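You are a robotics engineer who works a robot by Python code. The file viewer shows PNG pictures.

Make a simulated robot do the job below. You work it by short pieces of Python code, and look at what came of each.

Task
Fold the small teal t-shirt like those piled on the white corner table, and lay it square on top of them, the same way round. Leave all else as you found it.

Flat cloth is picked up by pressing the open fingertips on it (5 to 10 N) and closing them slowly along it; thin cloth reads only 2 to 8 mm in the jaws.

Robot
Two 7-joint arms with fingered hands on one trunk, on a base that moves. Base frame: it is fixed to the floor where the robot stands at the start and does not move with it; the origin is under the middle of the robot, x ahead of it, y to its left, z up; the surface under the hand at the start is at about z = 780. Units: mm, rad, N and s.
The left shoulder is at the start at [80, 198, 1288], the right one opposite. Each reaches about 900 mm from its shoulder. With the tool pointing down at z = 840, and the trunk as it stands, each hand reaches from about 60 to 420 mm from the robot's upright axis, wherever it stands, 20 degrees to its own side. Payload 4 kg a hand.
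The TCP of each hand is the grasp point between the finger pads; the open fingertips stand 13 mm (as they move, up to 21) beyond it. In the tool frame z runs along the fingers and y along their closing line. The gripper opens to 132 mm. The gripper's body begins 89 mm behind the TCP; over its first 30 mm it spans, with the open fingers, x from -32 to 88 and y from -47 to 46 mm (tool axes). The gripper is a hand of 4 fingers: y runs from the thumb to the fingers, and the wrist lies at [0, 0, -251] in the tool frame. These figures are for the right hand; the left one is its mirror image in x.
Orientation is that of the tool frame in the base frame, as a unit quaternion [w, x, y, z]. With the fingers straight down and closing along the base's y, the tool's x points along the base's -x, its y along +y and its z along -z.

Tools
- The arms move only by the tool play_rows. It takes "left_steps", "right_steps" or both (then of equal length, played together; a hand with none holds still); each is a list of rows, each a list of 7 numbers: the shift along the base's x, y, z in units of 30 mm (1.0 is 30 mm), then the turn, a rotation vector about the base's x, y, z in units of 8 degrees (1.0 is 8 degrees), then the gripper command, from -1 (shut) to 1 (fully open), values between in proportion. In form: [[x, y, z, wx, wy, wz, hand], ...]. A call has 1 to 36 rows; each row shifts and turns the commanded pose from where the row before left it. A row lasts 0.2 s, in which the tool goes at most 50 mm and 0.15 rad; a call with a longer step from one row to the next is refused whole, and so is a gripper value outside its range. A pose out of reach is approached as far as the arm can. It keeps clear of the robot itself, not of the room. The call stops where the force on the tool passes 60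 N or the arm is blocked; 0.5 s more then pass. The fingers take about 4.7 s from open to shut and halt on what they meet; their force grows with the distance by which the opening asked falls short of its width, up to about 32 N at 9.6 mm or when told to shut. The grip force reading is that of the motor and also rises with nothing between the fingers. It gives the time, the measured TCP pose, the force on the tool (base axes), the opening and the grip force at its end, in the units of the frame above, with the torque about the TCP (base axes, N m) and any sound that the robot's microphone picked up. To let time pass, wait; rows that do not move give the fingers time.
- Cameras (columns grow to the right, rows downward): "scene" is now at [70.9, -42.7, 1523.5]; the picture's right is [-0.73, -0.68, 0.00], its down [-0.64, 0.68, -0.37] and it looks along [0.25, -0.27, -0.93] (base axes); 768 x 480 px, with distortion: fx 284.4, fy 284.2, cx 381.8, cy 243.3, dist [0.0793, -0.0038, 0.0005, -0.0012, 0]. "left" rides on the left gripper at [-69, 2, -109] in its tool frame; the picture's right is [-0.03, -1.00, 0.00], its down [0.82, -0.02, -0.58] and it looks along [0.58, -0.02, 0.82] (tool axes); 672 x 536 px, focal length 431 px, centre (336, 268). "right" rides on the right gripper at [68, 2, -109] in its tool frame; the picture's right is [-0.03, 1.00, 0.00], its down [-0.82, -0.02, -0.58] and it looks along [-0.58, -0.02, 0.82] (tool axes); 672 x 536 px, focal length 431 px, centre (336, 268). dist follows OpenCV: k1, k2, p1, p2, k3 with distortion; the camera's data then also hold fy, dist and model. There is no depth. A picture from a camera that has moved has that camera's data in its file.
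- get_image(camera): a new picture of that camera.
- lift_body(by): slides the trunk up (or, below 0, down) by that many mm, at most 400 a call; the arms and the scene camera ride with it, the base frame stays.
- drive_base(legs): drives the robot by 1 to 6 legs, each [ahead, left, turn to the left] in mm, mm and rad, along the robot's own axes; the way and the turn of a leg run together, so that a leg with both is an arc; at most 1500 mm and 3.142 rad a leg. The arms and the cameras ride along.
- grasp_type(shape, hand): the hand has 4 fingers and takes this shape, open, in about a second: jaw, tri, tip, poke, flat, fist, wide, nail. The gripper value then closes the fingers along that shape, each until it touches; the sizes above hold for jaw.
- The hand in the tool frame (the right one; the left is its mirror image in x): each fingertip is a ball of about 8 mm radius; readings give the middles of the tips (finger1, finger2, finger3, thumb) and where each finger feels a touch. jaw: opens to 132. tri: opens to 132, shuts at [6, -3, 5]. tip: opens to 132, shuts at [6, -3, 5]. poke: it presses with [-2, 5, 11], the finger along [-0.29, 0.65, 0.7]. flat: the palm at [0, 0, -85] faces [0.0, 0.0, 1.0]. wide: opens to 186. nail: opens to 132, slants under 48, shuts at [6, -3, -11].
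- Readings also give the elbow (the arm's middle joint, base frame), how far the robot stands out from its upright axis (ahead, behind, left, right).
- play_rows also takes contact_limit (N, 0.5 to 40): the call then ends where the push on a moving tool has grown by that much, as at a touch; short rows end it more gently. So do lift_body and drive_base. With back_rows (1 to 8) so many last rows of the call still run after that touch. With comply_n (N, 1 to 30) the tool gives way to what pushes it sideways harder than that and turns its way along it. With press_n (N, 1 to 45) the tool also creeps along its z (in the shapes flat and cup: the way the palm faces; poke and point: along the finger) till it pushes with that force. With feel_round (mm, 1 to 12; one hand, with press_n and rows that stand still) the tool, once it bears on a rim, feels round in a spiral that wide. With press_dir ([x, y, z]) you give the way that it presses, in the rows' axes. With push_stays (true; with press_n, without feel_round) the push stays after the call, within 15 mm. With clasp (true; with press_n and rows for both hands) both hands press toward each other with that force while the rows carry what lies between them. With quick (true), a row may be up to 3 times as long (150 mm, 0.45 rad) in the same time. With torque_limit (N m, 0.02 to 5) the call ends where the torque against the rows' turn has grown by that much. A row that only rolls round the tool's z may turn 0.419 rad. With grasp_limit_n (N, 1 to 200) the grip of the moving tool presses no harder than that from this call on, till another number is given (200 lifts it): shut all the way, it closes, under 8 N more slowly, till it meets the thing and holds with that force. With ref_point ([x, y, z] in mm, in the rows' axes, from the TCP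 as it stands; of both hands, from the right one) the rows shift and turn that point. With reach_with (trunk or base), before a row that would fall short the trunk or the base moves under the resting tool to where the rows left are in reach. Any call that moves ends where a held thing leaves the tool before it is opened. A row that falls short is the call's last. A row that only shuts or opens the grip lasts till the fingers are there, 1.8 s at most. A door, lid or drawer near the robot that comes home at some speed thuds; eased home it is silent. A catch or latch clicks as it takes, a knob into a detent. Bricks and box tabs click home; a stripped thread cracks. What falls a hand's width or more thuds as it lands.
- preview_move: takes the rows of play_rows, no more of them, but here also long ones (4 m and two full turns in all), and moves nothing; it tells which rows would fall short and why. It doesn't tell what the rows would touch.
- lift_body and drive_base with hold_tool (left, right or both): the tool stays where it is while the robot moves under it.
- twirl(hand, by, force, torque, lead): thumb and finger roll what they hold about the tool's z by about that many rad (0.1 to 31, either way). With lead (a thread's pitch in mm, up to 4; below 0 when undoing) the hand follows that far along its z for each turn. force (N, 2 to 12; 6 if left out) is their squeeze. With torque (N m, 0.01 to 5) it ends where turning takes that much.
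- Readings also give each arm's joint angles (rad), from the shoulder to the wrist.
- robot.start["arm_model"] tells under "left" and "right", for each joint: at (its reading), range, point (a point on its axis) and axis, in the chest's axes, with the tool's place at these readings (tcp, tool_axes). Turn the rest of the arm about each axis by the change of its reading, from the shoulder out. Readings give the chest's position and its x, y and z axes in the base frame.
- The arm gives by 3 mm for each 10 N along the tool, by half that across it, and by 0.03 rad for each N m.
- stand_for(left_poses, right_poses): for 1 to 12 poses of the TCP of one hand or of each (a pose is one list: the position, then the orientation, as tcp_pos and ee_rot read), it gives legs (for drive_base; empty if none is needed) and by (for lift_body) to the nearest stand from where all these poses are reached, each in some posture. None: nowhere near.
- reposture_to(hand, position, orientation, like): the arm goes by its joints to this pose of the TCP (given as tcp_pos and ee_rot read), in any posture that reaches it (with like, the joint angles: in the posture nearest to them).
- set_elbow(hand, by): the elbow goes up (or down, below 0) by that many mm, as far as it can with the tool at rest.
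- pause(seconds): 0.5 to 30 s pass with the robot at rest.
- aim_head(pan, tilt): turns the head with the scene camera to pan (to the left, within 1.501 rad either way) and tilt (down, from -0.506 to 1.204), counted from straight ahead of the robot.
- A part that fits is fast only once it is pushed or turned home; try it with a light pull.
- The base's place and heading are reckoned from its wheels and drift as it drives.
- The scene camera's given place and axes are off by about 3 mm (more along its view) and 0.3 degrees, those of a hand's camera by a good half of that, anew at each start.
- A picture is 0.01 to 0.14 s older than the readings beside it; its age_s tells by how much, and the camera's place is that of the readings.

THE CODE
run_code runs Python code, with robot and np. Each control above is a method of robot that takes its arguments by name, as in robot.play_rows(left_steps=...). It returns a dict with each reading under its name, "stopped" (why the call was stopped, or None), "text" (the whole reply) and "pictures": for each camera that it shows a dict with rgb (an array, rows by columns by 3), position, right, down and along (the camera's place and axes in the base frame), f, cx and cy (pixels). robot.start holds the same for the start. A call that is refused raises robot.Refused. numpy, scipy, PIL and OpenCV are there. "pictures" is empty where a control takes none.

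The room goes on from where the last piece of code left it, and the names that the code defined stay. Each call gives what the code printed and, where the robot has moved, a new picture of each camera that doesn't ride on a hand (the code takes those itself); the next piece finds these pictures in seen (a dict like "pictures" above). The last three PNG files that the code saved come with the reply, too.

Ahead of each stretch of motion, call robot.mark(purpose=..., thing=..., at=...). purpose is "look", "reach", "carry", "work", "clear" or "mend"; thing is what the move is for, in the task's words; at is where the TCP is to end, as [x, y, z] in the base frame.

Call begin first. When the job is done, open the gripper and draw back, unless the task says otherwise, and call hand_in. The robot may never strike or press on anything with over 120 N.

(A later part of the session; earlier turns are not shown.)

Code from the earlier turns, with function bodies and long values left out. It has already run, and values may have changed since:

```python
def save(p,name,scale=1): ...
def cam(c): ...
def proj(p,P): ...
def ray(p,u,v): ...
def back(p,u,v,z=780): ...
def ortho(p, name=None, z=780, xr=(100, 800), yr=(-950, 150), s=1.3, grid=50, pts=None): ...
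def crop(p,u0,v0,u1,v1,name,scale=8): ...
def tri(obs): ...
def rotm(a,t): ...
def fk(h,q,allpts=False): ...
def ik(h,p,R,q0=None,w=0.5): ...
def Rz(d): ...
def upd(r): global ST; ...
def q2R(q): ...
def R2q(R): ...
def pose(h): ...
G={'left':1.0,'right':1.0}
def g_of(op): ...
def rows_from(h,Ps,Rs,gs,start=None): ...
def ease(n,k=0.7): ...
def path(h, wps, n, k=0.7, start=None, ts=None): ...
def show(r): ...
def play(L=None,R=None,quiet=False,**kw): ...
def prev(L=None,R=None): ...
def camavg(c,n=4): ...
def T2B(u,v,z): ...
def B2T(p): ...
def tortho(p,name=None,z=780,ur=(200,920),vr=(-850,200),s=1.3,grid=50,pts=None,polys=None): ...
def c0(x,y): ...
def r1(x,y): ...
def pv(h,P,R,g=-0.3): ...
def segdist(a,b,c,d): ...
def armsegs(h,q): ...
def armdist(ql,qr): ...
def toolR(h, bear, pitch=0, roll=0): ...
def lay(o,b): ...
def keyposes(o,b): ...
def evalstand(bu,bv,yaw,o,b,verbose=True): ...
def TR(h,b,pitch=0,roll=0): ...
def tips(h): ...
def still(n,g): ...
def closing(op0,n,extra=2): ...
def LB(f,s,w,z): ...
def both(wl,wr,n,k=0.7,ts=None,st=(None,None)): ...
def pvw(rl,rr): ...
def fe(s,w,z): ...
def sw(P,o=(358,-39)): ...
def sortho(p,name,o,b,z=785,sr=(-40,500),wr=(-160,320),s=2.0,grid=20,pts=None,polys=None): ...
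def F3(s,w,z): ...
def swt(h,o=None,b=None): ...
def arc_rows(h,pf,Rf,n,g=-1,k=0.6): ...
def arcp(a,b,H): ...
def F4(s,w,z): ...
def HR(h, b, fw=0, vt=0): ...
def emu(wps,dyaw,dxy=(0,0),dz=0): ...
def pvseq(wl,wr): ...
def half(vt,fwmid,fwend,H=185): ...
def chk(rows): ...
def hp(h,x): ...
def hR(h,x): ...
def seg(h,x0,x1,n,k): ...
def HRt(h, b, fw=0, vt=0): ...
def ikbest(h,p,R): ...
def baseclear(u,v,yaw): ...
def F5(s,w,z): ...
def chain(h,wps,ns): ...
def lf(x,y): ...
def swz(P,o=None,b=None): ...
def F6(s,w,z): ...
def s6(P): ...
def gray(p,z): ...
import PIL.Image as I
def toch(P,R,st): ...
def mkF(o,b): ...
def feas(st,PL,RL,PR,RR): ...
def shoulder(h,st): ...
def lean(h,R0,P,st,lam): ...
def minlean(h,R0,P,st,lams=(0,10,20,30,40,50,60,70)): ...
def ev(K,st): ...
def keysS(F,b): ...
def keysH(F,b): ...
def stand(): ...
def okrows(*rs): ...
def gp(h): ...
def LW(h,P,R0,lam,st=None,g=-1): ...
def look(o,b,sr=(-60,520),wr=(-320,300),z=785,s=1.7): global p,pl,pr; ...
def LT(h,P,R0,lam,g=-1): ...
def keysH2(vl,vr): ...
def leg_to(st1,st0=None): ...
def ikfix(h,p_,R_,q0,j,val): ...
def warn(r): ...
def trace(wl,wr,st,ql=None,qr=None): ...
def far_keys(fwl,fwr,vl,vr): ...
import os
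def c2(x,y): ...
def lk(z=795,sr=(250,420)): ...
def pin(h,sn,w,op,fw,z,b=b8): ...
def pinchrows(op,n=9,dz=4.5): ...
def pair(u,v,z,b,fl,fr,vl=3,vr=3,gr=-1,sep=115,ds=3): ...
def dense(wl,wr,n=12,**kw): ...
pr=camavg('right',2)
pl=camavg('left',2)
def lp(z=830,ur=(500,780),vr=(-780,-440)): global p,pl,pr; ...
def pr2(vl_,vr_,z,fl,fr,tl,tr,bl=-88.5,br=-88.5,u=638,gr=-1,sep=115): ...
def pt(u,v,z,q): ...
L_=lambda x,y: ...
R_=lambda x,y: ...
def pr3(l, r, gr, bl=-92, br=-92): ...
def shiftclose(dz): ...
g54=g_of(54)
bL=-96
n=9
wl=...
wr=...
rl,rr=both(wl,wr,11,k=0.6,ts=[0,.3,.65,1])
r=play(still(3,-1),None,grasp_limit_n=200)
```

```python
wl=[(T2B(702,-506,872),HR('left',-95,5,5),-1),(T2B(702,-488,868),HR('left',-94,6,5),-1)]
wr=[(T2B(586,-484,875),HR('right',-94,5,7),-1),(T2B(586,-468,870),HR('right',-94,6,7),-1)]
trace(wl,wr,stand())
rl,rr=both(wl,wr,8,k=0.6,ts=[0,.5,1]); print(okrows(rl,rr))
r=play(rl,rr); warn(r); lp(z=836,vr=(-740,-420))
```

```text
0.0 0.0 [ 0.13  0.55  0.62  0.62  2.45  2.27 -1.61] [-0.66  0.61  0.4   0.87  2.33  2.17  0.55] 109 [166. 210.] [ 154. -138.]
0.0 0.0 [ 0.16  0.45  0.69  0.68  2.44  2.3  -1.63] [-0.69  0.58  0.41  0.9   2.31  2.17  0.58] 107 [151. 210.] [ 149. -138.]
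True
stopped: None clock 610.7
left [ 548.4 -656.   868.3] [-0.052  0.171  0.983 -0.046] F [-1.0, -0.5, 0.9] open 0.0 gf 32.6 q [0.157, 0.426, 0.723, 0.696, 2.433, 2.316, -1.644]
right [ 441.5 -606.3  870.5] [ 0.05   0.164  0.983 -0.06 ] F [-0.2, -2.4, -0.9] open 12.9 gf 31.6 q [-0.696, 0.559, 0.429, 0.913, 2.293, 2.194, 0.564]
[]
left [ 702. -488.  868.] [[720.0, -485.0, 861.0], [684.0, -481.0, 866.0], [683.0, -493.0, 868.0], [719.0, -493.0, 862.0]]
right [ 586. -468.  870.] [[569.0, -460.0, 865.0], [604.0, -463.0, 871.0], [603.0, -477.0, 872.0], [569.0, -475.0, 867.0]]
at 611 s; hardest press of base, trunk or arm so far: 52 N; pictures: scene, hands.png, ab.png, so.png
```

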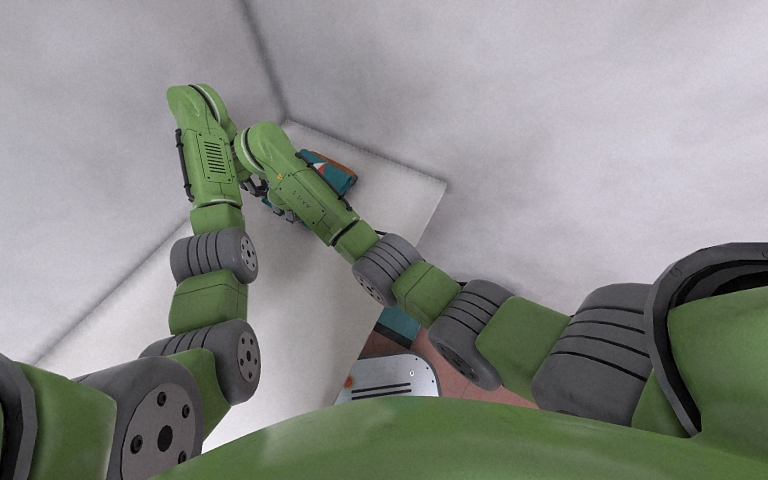

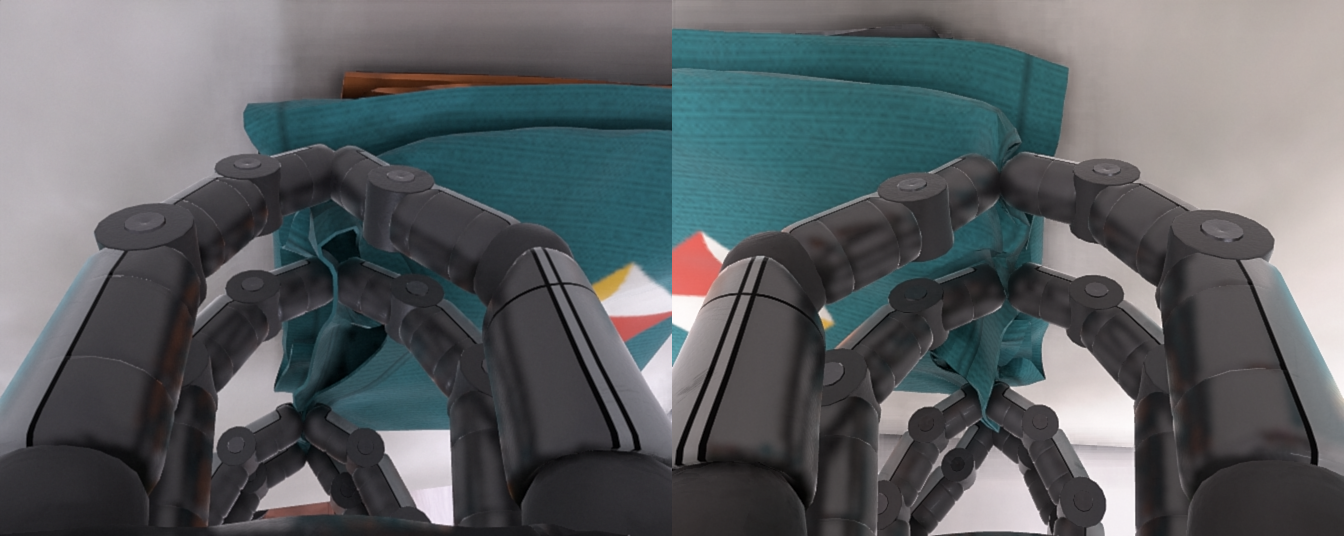

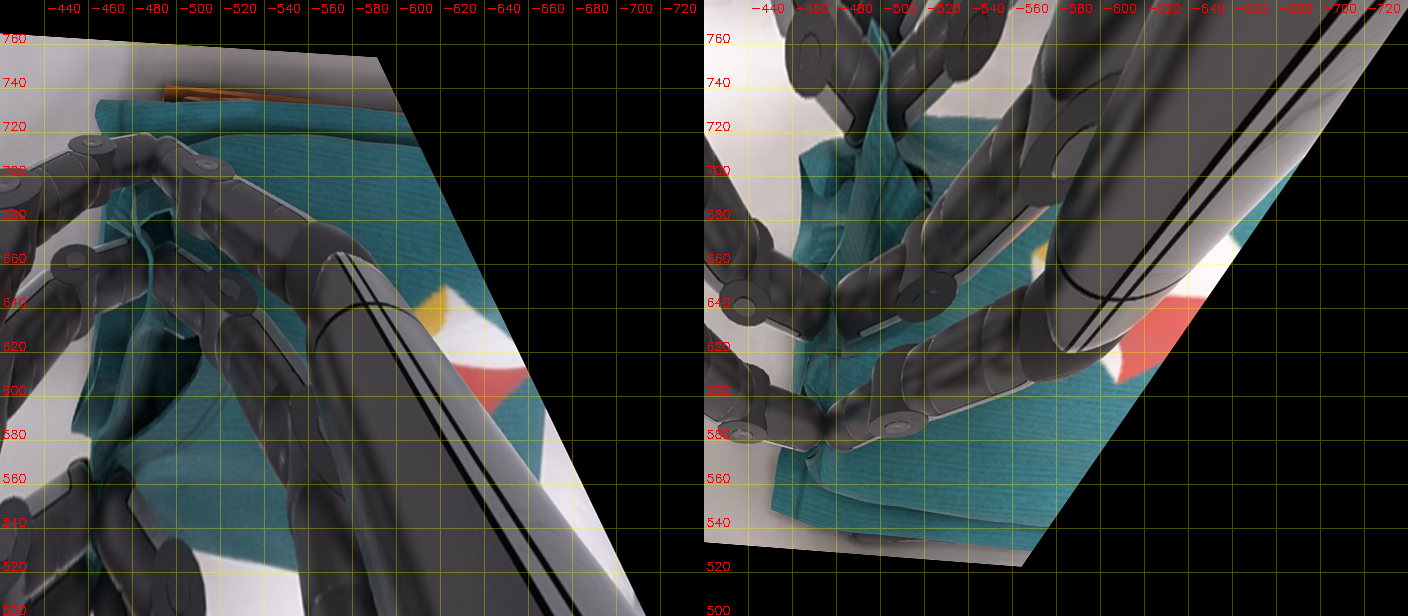

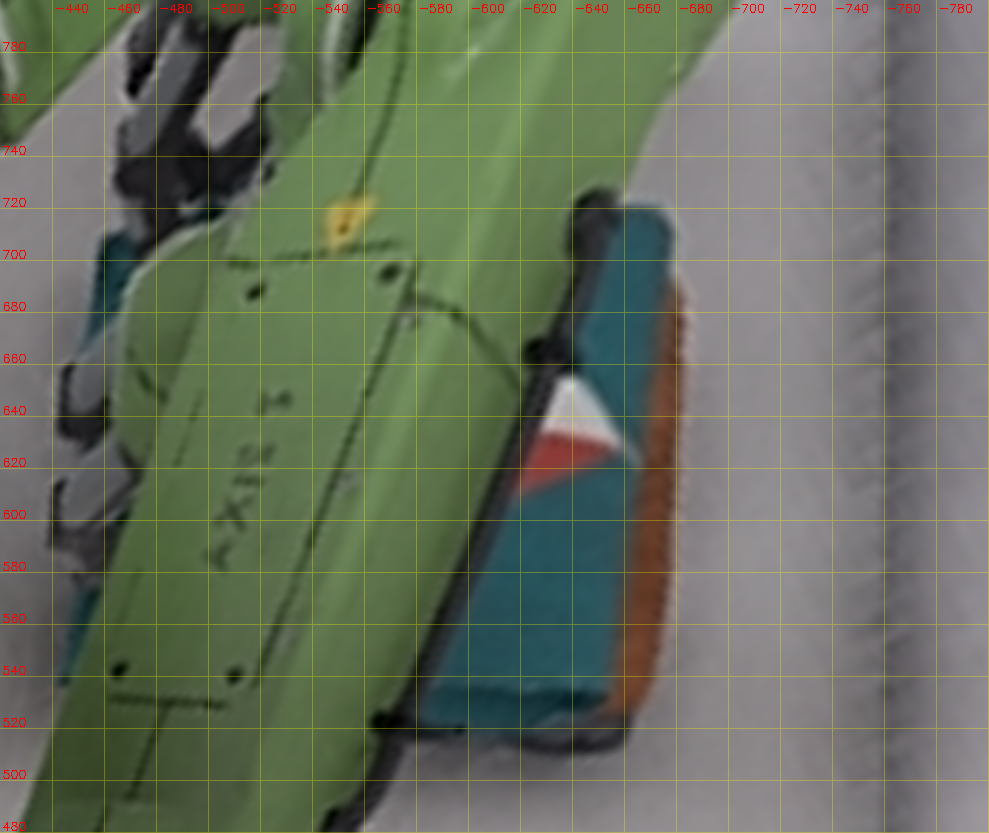

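```python
g50=g_of(50)
wl=[(T2B(703,-467,855),HR('left',-93,9,5),-1),(T2B(703,-444,851),HR('left',-93,16,5),g_of(44)),(T2B(703,-446,868),HR('left',-93,20,5),g50),(T2B(702,-470,868),HR('left',-93,22,5),g50)]
wr=[(T2B(585,-456,855),HR('right',-93,9,7),-1),(T2B(585,-435,851),HR('right',-93,16,7),g_of(44)),(T2B(585,-437,868),HR('right',-93,20,7),g50),(T2B(585,-460,868),HR('right',-93,22,7),g50)]
trace(wl,wr,stand())
a,b=both(wl[:1],wr[:1],5,k=0.6); print(okrows(a,b))
if pvw(a,b):
    r=play(a,b); warn(r)
    if not r['stopped']:
        G['left']=g_of(4); G['right']=g_of(4)
        rl,rr=both(wl[1:],wr[1:],16,k=0.2,ts=[0,.55,.76,1]); print(okrows(rl,rr))
        robot.mark(purpose='mend',thing='small teal t-shirt',at=T2B(643,-465,830).tolist())
        r=play(rl,rr); warn(r)
    lp(z=832,vr=(-700,-380))
```

```text
0.0 0.0 [ 0.2   0.33  0.74  0.78  2.49  2.28 -1.64] [-0.74  0.54  0.4   0.93  2.28  2.12  0.62] 111 [132. 210.] [ 142. -138.]
0.0 0.0 [ 0.28  0.17  0.78  0.94  2.62  2.25 -1.67] [-0.83  0.5   0.41  0.95  2.16  2.11  0.68] 105 [106. 207.] [ 133. -137.]
0.0 0.0 [ 0.31  0.15  0.81  0.99  2.67  2.25 -1.68] [-0.86  0.49  0.44  0.96  2.06  2.14  0.66] 105 [101. 206.] [ 130. -137.]
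0.0 0.0 [ 0.28  0.2   0.75  0.98  2.74  2.18 -1.61] [-0.83  0.5   0.43  0.95  2.06  2.1   0.66] 107 [110. 208.] [ 133. -137.]
True
every row is in reach
stopped: None clock 612.3
left [ 554.6 -635.2  854.8] [-0.054  0.159  0.983 -0.069] F [-0.1, -1.8, 0.6] open 0.0 gf 31.7 q [0.201, 0.304, 0.763, 0.799, 2.478, 2.297, -1.642]
right [ 443.7 -593.5  854.6] [ 0.05   0.154  0.983 -0.088] F [0.1, -1.4, -0.4] open 12.9 gf 32.1 q [-0.742, 0.515, 0.419, 0.949, 2.269, 2.14, 0.611]
[]
True
stopped: None clock 615.9
left [ 552.5 -638.7  867.8] [-0.07   0.164  0.967 -0.18 ] F [-0.1, 1.0, 0.0] open 49.0 gf 0.0 q [0.278, 0.175, 0.773, 0.991, 2.73, 2.19, -1.616]
right [ 442.9 -598.1  868. ] [ 0.028  0.144  0.97  -0.195] F [-0.2, 0.1, -2.0] open 49.6 gf 0.1 q [-0.831, 0.487, 0.442, 0.958, 2.047, 2.117, 0.644]
[]
left [ 701. -470.  868.] [[721.0, -442.0, 850.0], [685.0, -441.0, 851.0], [682.0, -502.0, 875.0], [717.0, -505.0, 874.0]]
right [ 585. -460.  868.] [[570.0, -431.0, 849.0], [605.0, -432.0, 853.0], [603.0, -493.0, 877.0], [566.0, -493.0, 873.0]]
at 616 s; hardest press of base, trunk or arm so far: 52 N; pictures: scene, hands.png, ab.png, so.png
```

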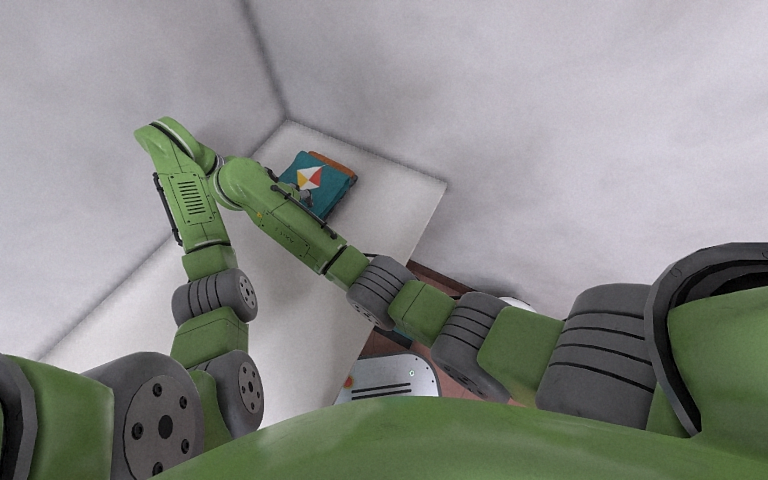

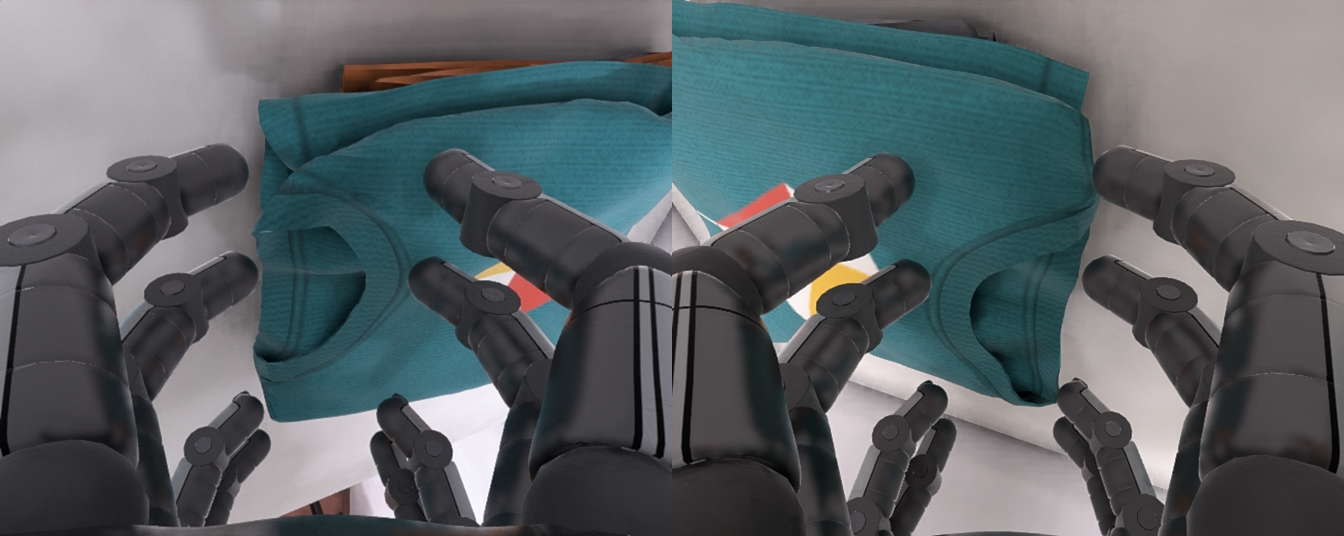

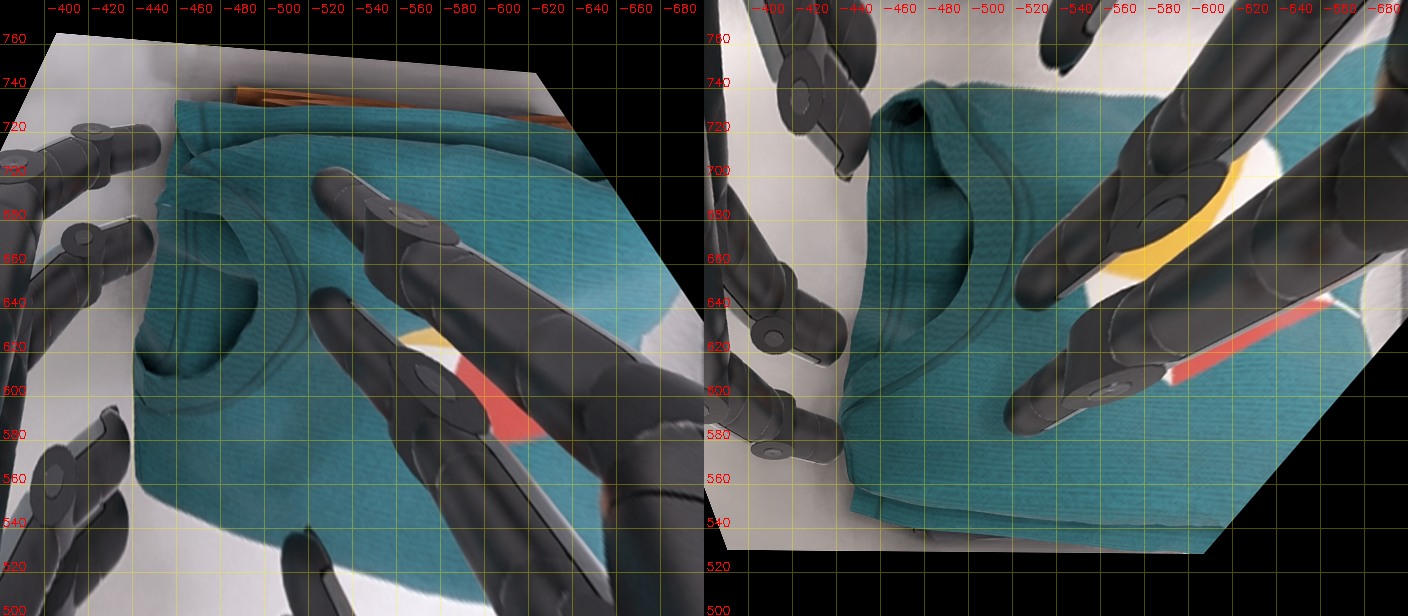

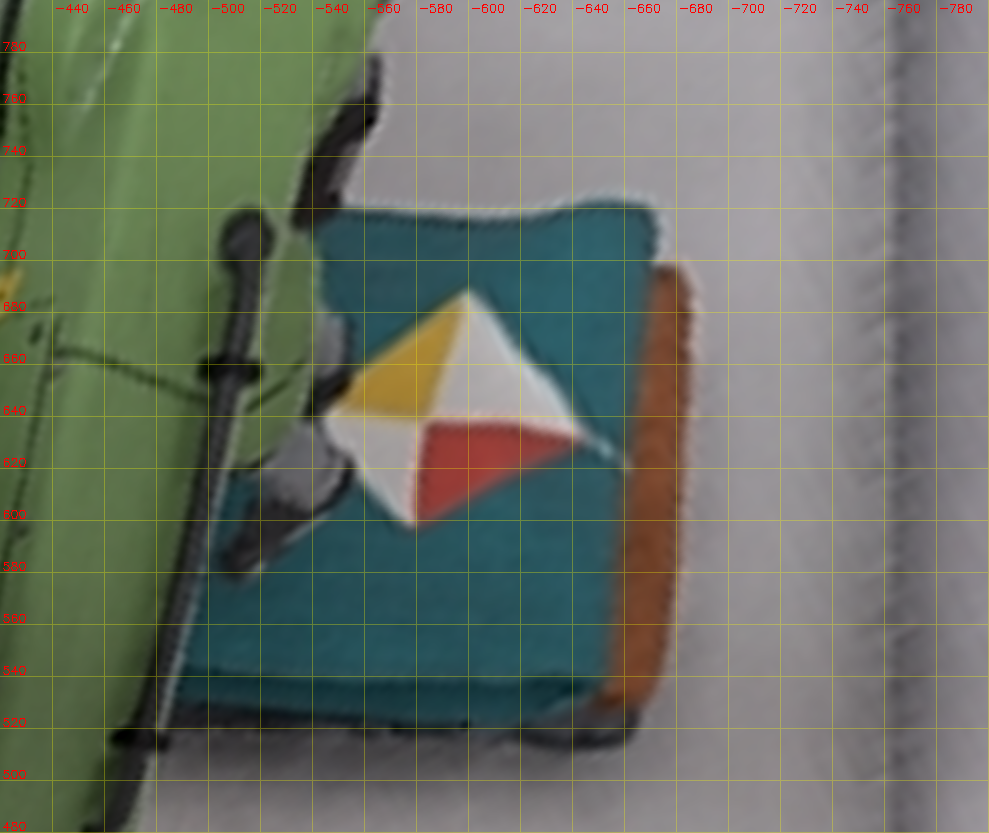

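```python
I.fromarray(np.hstack([pl['rgb'][50:450,220:480],pr['rgb'][30:430,200:460]]).astype(np.uint8)).resize((1560,1200),I.LANCZOS).save('hh.png')
def T2(a,b,z=832): 
    X,e=tri([(pl,*pt(*a,z,pl)),(pr,*pt(*b,z,pr))]); return np.round(B2T(X)),e
print('neck low',T2((645,-497),(668,-502)))
print('neck stitch',T2((650,-517),(675,-527)))
print('hem corner R / shoulder',T2((560,-442),(558,-446)))
print(np.round(B2T(pl['position'])),np.round(B2T(pr['position'])))
```

```text
neck low (array([ 655., -494.,  842.]), [array([3.3, 0.4]), array([ 3. , -0.3])])
neck stitch (array([ 659., -514.,  843.]), [array([7.1, 1.4]), array([ 6.3, -1.1])])
hem corner R / shoulder (array([ 558., -444.,  831.]), [array([ 3.6, -0.6]), array([6.8, 0.5])])
[ 782. -434.  963.] [ 507. -417.  961.]
at 616 s; hardest press of base, trunk or arm so far: 52 N; pictures: hh.png
```

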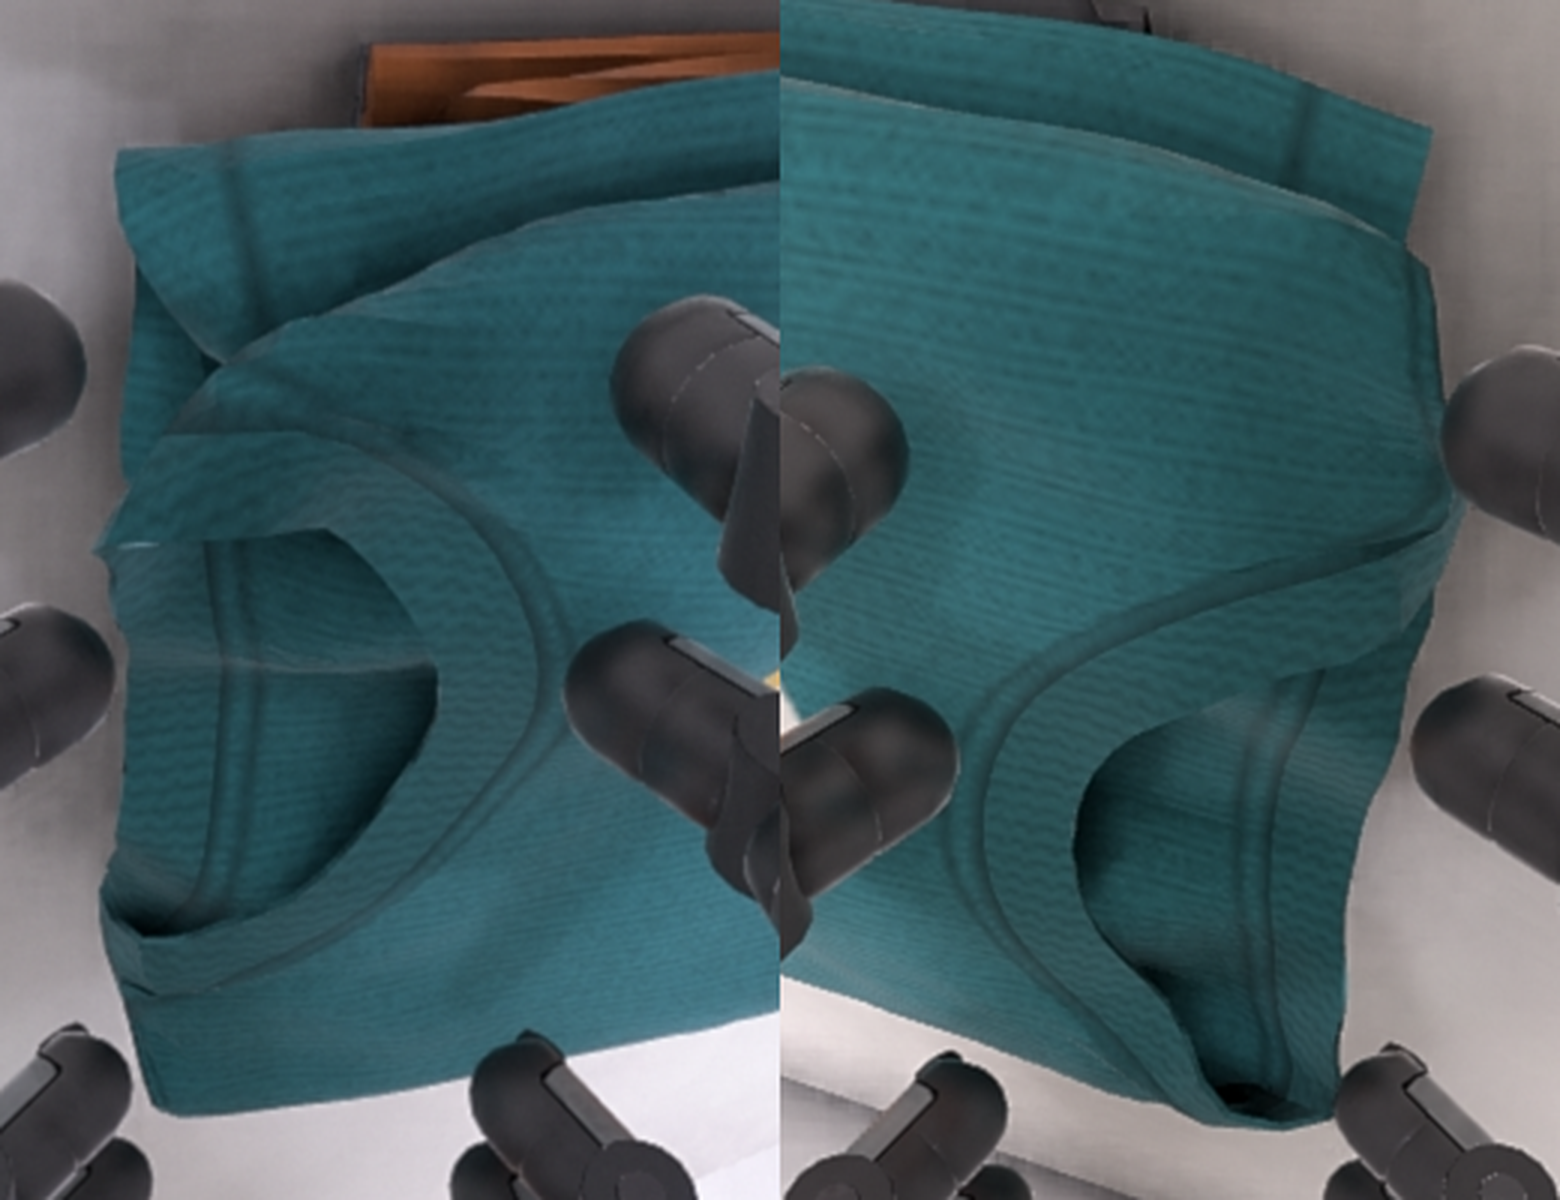

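```python
def byNear(h,u,v,z,fw,vt,op,b=-94):
    e=np.radians(b); S=np.array([np.cos(e),np.sin(e),0]); Z=np.array([0,0,1.]); a=np.radians(fw)
    f=S*np.sin(a)-Z*np.cos(a); c=S*np.cos(a)+Z*np.sin(a)
    P=np.array([u,v,z])-5*f+(max(op,0)/2+8)*c
    return (T2B(*P),HR(h,b,fw,vt),g_of(op))
seq=[(-420,832,28,75),(-424,805,30,85),(-459,805,30,85),(-465,818,30,45),(-477,832,30,8)]
wr=[byNear('right',585,v,z,fw,7,op) for v,z,fw,op in seq]
wl=[byNear('left',699,v-13,z,fw,5,op) for v,z,fw,op in seq]
for w in wl+wr: print(np.round(B2T(w[0])))
trace(wl,wr,stand())
rl,rr=both(wl[:3],wr[:3],14,k=0.5,ts=[0,.35,.62,1]); print(okrows(rl,rr)); pvw(rl,rr)
```

```text
[ 696. -471.  858.]
[ 696. -478.  835.]
[ 696. -513.  835.]
[ 697. -502.  838.]
[ 698. -498.  842.]
[ 582. -458.  858.]
[ 582. -465.  835.]
[ 582. -500.  835.]
[ 583. -489.  838.]
[ 584. -485.  842.]
0.0 0.0 [ 0.31  0.29  0.37  1.32  2.83  2.19 -1.63] [-0.88  0.49  0.4   0.94  1.97  2.05  0.74] 103 [124. 213.] [ 129. -136.]
13.0 0.0 [ 0.3   0.55 -0.21  1.64  2.83  2.17 -1.62] [-0.88  0.5   0.34  0.92  1.99  1.95  0.82] 95 [163. 225.] [ 130. -134.]
20.1 0.0 [ 0.24  0.62 -0.21  1.55  2.83  2.1  -1.54] [-0.81  0.53  0.32  0.9   2.03  1.9   0.79] 96 [173. 222.] [ 136. -135.]
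16.7 0.0 [ 0.26  0.6  -0.21  1.58  2.83  2.13 -1.56] [-0.83  0.52  0.33  0.9   2.01  1.92  0.8 ] 96 [171. 223.] [ 135. -134.]
14.2 0.0 [ 0.27  0.6  -0.21  1.59  2.83  2.15 -1.58] [-0.84  0.52  0.34  0.91  2.    1.94  0.79] 97 [170. 224.] [ 134. -134.]
True
left hand would fall short: row 8, 11 (row 8: joint 5 at its end (1 is at the shoulder); short by 9.0 mm and 0.017 rad; another posture of the arm reaches the last pose; with reach_with the robot looks for a place from which the rows are in reach)
at 616 s; hardest press of base, trunk or arm so far: 52 N; pictures: scene
```

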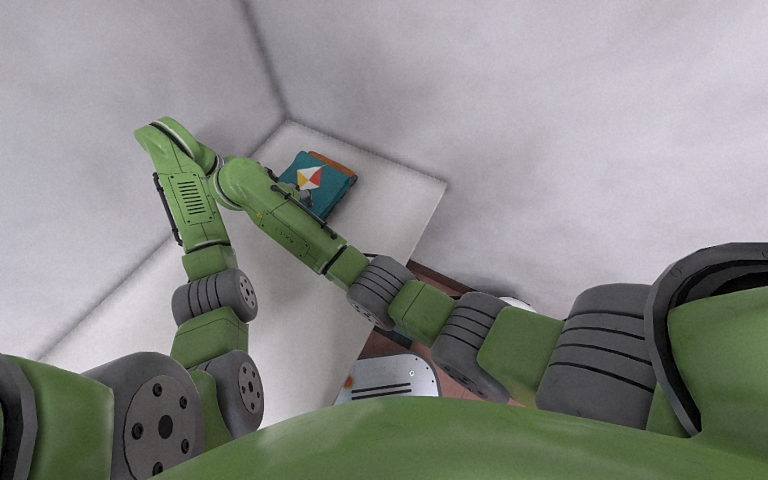

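```python
for fwl,vtl,fwr,vtr in ((24,4,24,9),(23,4,24,9),(24,3,24,10)):
    seq=[(-420,834,85),(-424,806,104),(-459,806,104),(-465,820,55),(-477,833,8)]
    wr=[byNear('right',585,v,z,fwr,vtr,op,-93) for v,z,op in seq]
    wl=[byNear('left',699,v-13,z,fwl,vtl,op,-93) for v,z,op in seq]
    print(fwl,vtl,fwr,vtr); trace(wl,wr,stand())
```

```text
24 4 24 9
0.0 0.0 [ 0.27  0.17  0.73  1.02  2.8   2.1  -1.56] [-0.83  0.45  0.42  1.    2.06  2.03  0.69] 107 [105. 206.] [ 128. -142.]
0.0 0.0 [ 0.25  0.24  0.56  1.06  2.83  2.03 -1.52] [-0.81  0.47  0.37  0.98  2.12  1.94  0.74] 108 [118. 209.] [ 130. -142.]
0.0 0.0 [ 0.2   0.45  0.27  1.16  2.83  2.01 -1.46] [-0.74  0.5   0.34  0.95  2.16  1.88  0.72] 114 [150. 213.] [ 138. -142.]
0.0 0.0 [ 0.22  0.41  0.3   1.2   2.81  2.06 -1.5 ] [-0.77  0.49  0.36  0.96  2.14  1.92  0.72] 112 [143. 213.] [ 135. -141.]
0.0 0.0 [ 0.24  0.38  0.32  1.23  2.79  2.1  -1.53] [-0.79  0.48  0.37  0.96  2.12  1.94  0.72] 111 [139. 214.] [ 133. -141.]
23 4 24 9
0.0 0.0 [ 0.26  0.18  0.73  1.    2.78  2.11 -1.56] [-0.83  0.45  0.42  1.    2.06  2.03  0.69] 104 [107. 206.] [ 128. -142.]
0.0 0.0 [ 0.24  0.22  0.66  0.97  2.83  2.01 -1.51] [-0.81  0.47  0.37  0.98  2.12  1.94  0.74] 105 [113. 207.] [ 130. -142.]
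0.0 0.0 [ 0.19  0.4   0.41  1.03  2.83  1.98 -1.45] [-0.74  0.5   0.34  0.95  2.16  1.88  0.72] 111 [142. 211.] [ 138. -142.]
0.0 0.0 [ 0.22  0.35  0.45  1.07  2.81  2.04 -1.49] [-0.77  0.49  0.36  0.96  2.14  1.92  0.72] 109 [135. 211.] [ 135. -141.]
0.0 0.0 [ 0.23  0.32  0.47  1.1   2.79  2.07 -1.52] [-0.79  0.48  0.37  0.96  2.12  1.94  0.72] 108 [130. 211.] [ 133. -141.]
24 3 24 10
0.0 0.0 [ 0.26  0.15  0.74  1.03  2.79  2.09 -1.55] [-0.83  0.44  0.43  1.02  2.08  2.02  0.69] 108 [103. 205.] [ 126. -144.]
0.0 0.0 [ 0.24  0.22  0.61  1.05  2.83  2.01 -1.5 ] [-0.81  0.45  0.37  1.    2.13  1.92  0.75] 109 [113. 207.] [ 129. -144.]
0.0 0.0 [ 0.19  0.41  0.34  1.12  2.83  1.98 -1.45] [-0.74  0.48  0.35  0.97  2.18  1.87  0.72] 115 [144. 211.] [ 136. -144.]
0.0 0.0 [ 0.22  0.36  0.37  1.17  2.81  2.04 -1.49] [-0.77  0.47  0.37  0.98  2.15  1.91  0.72] 113 [136. 212.] [ 133. -143.]
0.0 0.0 [ 0.23  0.34  0.39  1.19  2.8   2.07 -1.51] [-0.79  0.47  0.38  0.99  2.13  1.93  0.73] 111 [132. 212.] [ 131. -143.]
at 616 s; hardest press of base, trunk or arm so far: 52 N; pictures: none, as the robot has not moved
```

```python
seq=[(-418,836,85),(-422,806,104),(-458,806,104),(-465,820,55),(-477,833,8)]
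wr=[byNear('right',585,v,z,24,8,op,-93) for v,z,op in seq]
wl=[byNear('left',699,v-13,z,23,4,op,-93) for v,z,op in seq]
rl,rr=both(wl[:3],wr[:3],16,k=0.4,ts=[0,.38,.66,1]); print(okrows(rl,rr))
if pvw(rl,rr):
    robot.mark(purpose='reach',thing='small teal t-shirt',at=T2B(641,-492,840).tolist())
    r=play(rl,rr); warn(r); lp(z=832,vr=(-700,-380))
```

```text
True
every row is in reach
stopped: None clock 619.6
left [ 534.4 -689.3  834.3] [-0.068  0.165  0.965 -0.192] F [0.5, 0.0, 0.3] open 103.0 gf 0.1 q [0.199, 0.316, 0.602, 0.902, 2.857, 1.948, -1.452]
right [ 426.8 -646.4  835.3] [ 0.036  0.14   0.965 -0.219] F [1.0, -0.3, -1.3] open 101.7 gf 0.1 q [-0.756, 0.499, 0.353, 0.951, 2.136, 1.911, 0.712]
[]
left [ 697. -524.  834.] [[718.0, -474.0, 804.0], [682.0, -470.0, 807.0], [676.0, -579.0, 855.0], [711.0, -582.0, 851.0]]
right [ 582. -511.  835.] [[568.0, -460.0, 803.0], [604.0, -459.0, 808.0], [598.0, -567.0, 856.0], [563.0, -567.0, 851.0]]
at 620 s; hardest press of base, trunk or arm so far: 52 N; pictures: scene, hands.png, ab.png, so.png
```

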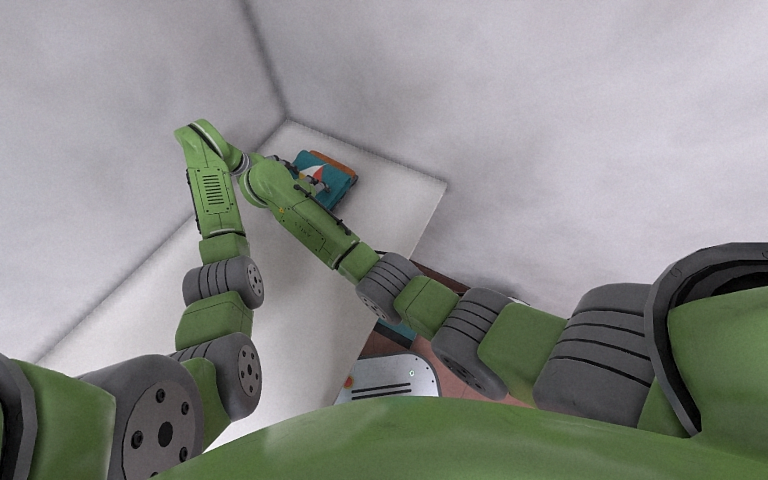

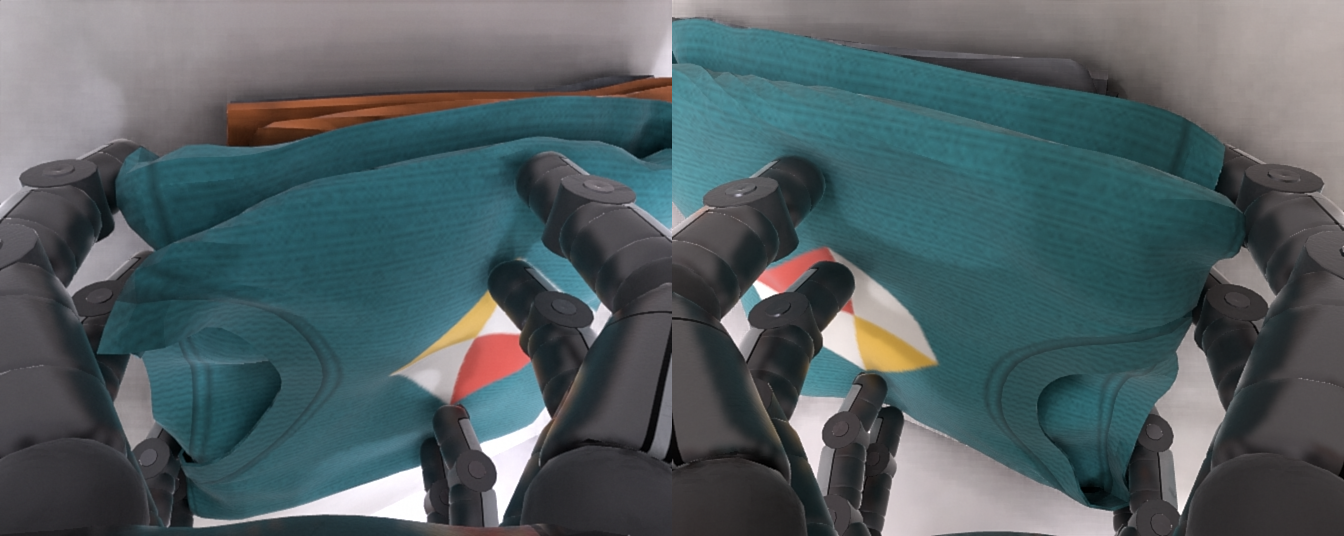

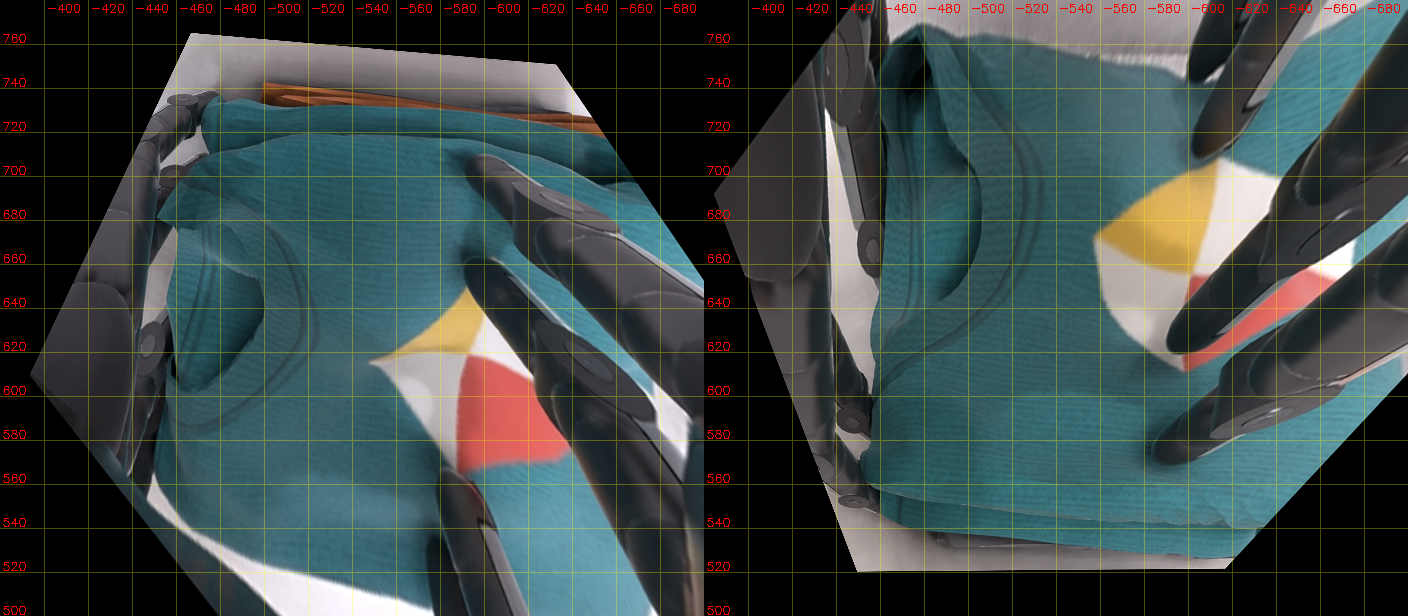

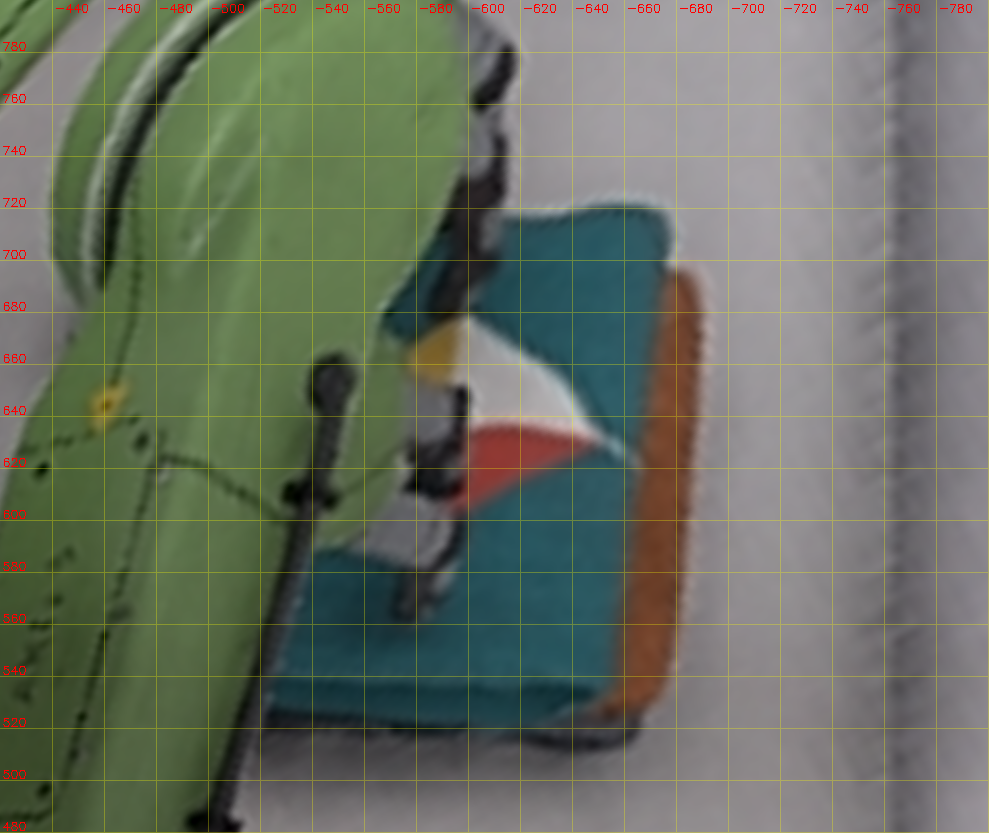

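```python
I.fromarray(np.hstack([pl['rgb'][100:536,40:260],pr['rgb'][80:516,420:640]]).astype(np.uint8)).resize((1320,1308),I.LANCZOS).point(lambda x:min(255,int(x*1.5))).save('hh.png')
for h,q in (('left',pl),('right',pr)):
    print([np.round(proj(q,T2B(*t))).tolist() for t in tips(h)])
```

```text
[[132.0, 175.0], [156.0, 278.0], [514.0, 287.0], [544.0, 187.0]]
[[543.0, 170.0], [516.0, 273.0], [162.0, 279.0], [132.0, 179.0]]
at 620 s; hardest press of base, trunk or arm so far: 52 N; pictures: hh.png
```

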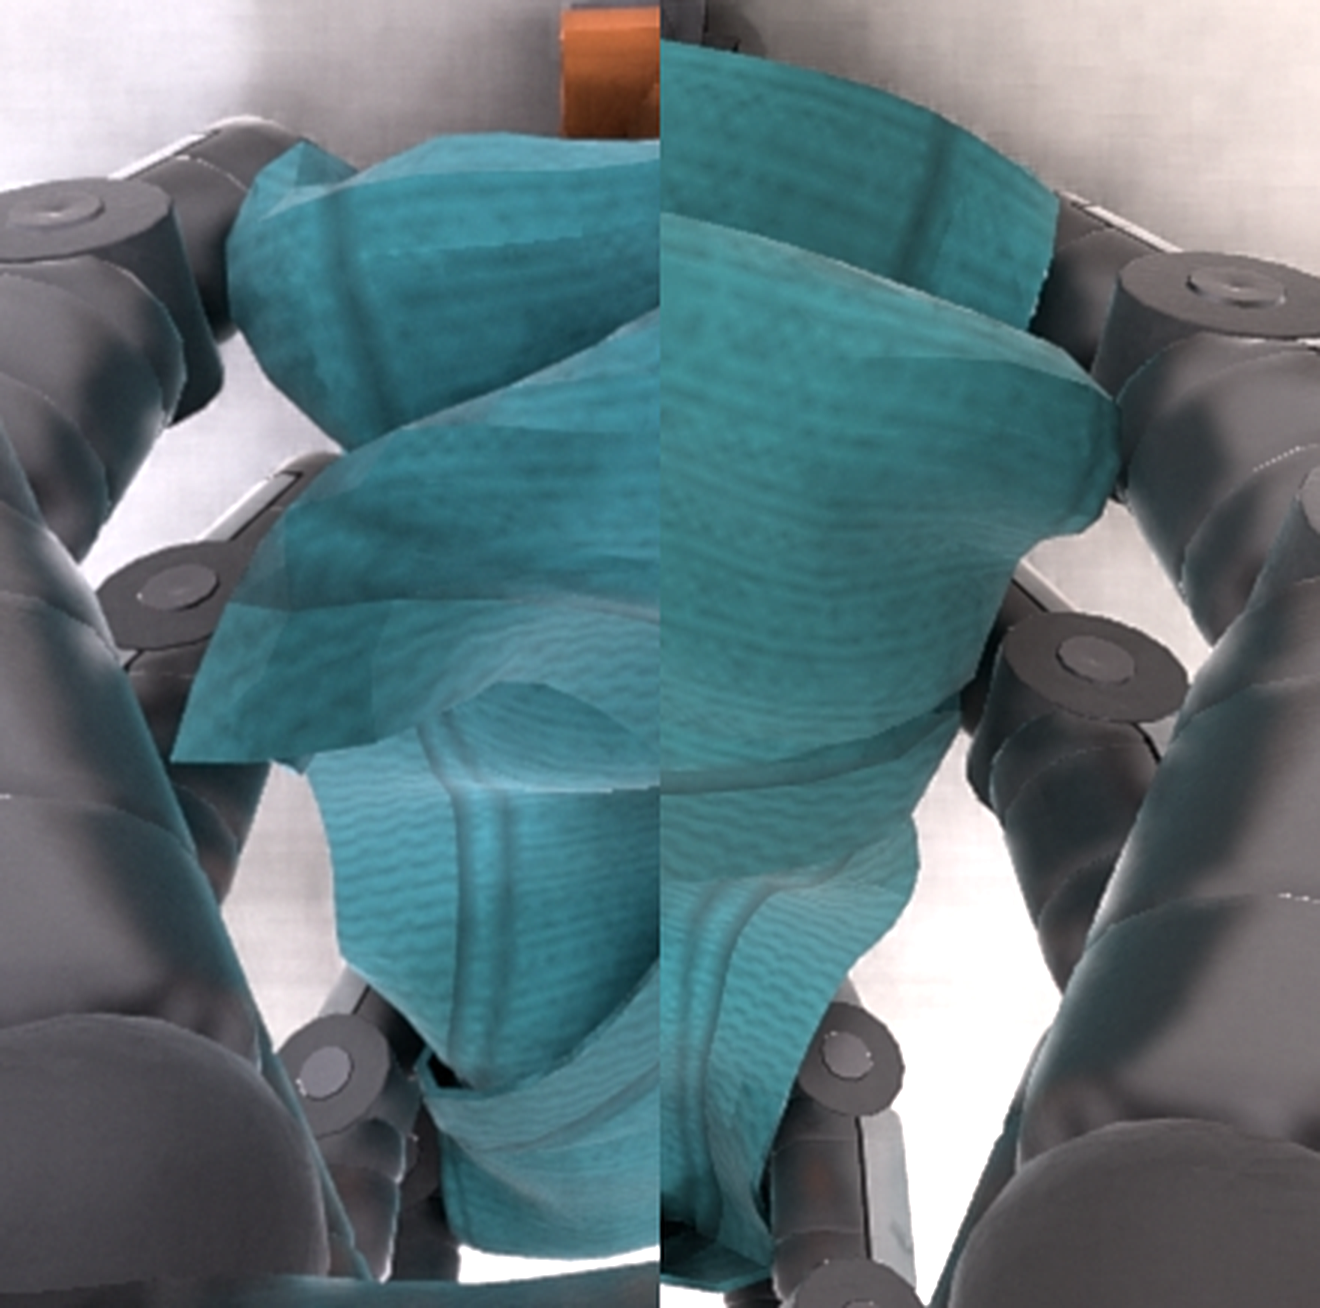

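```python
seq=[(-462,826,88),(-468,832,36),(-475,833,8),(-478,834,0)]
wr=[byNear('right',585,v,z,24,8,op,-93) for v,z,op in seq]
wl=[byNear('left',698,v-14,z,23,4,op,-93) for v,z,op in seq]
rl,rr=both(wl,wr,20,k=0.1,ts=[0,.2,.63,.9,1]); rl+=still(2,-1); rr+=still(2,-1); print(okrows(rl,rr), np.round([x[6] for x in rl],2))
if pvw(rl,rr):
    r=play(rl,rr); warn(r); lp(z=836,vr=(-700,-380))
```

```text
True [ 0.52  0.46  0.41  0.35  0.26  0.17  0.07 -0.02 -0.12 -0.22 -0.31 -0.41
 -0.5  -0.58 -0.66 -0.74 -0.82 -0.89 -0.94 -1.   -1.   -1.  ]
every row is in reach
stopped: None clock 624.7
left [ 541.8 -663.3  842. ] [-0.068  0.164  0.964 -0.196] F [-0.8, 0.5, 0.4] open 10.2 gf 32.2 q [0.239, 0.223, 0.668, 0.976, 2.831, 2.023, -1.513]
right [ 436.2 -620.1  842.3] [ 0.034  0.14   0.966 -0.215] F [-0.2, -3.4, 2.8] open 16.7 gf 32.5 q [-0.803, 0.489, 0.375, 0.96, 2.1, 1.974, 0.714]
[]
left [ 698. -497.  842.] [[716.0, -495.0, 838.0], [680.0, -490.0, 839.0], [679.0, -499.0, 845.0], [716.0, -508.0, 842.0]]
right [ 584. -483.  842.] [[567.0, -478.0, 838.0], [603.0, -476.0, 840.0], [601.0, -492.0, 847.0], [567.0, -495.0, 843.0]]
at 625 s; hardest press of base, trunk or arm so far: 52 N; pictures: scene, hands.png, ab.png, so.png
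```

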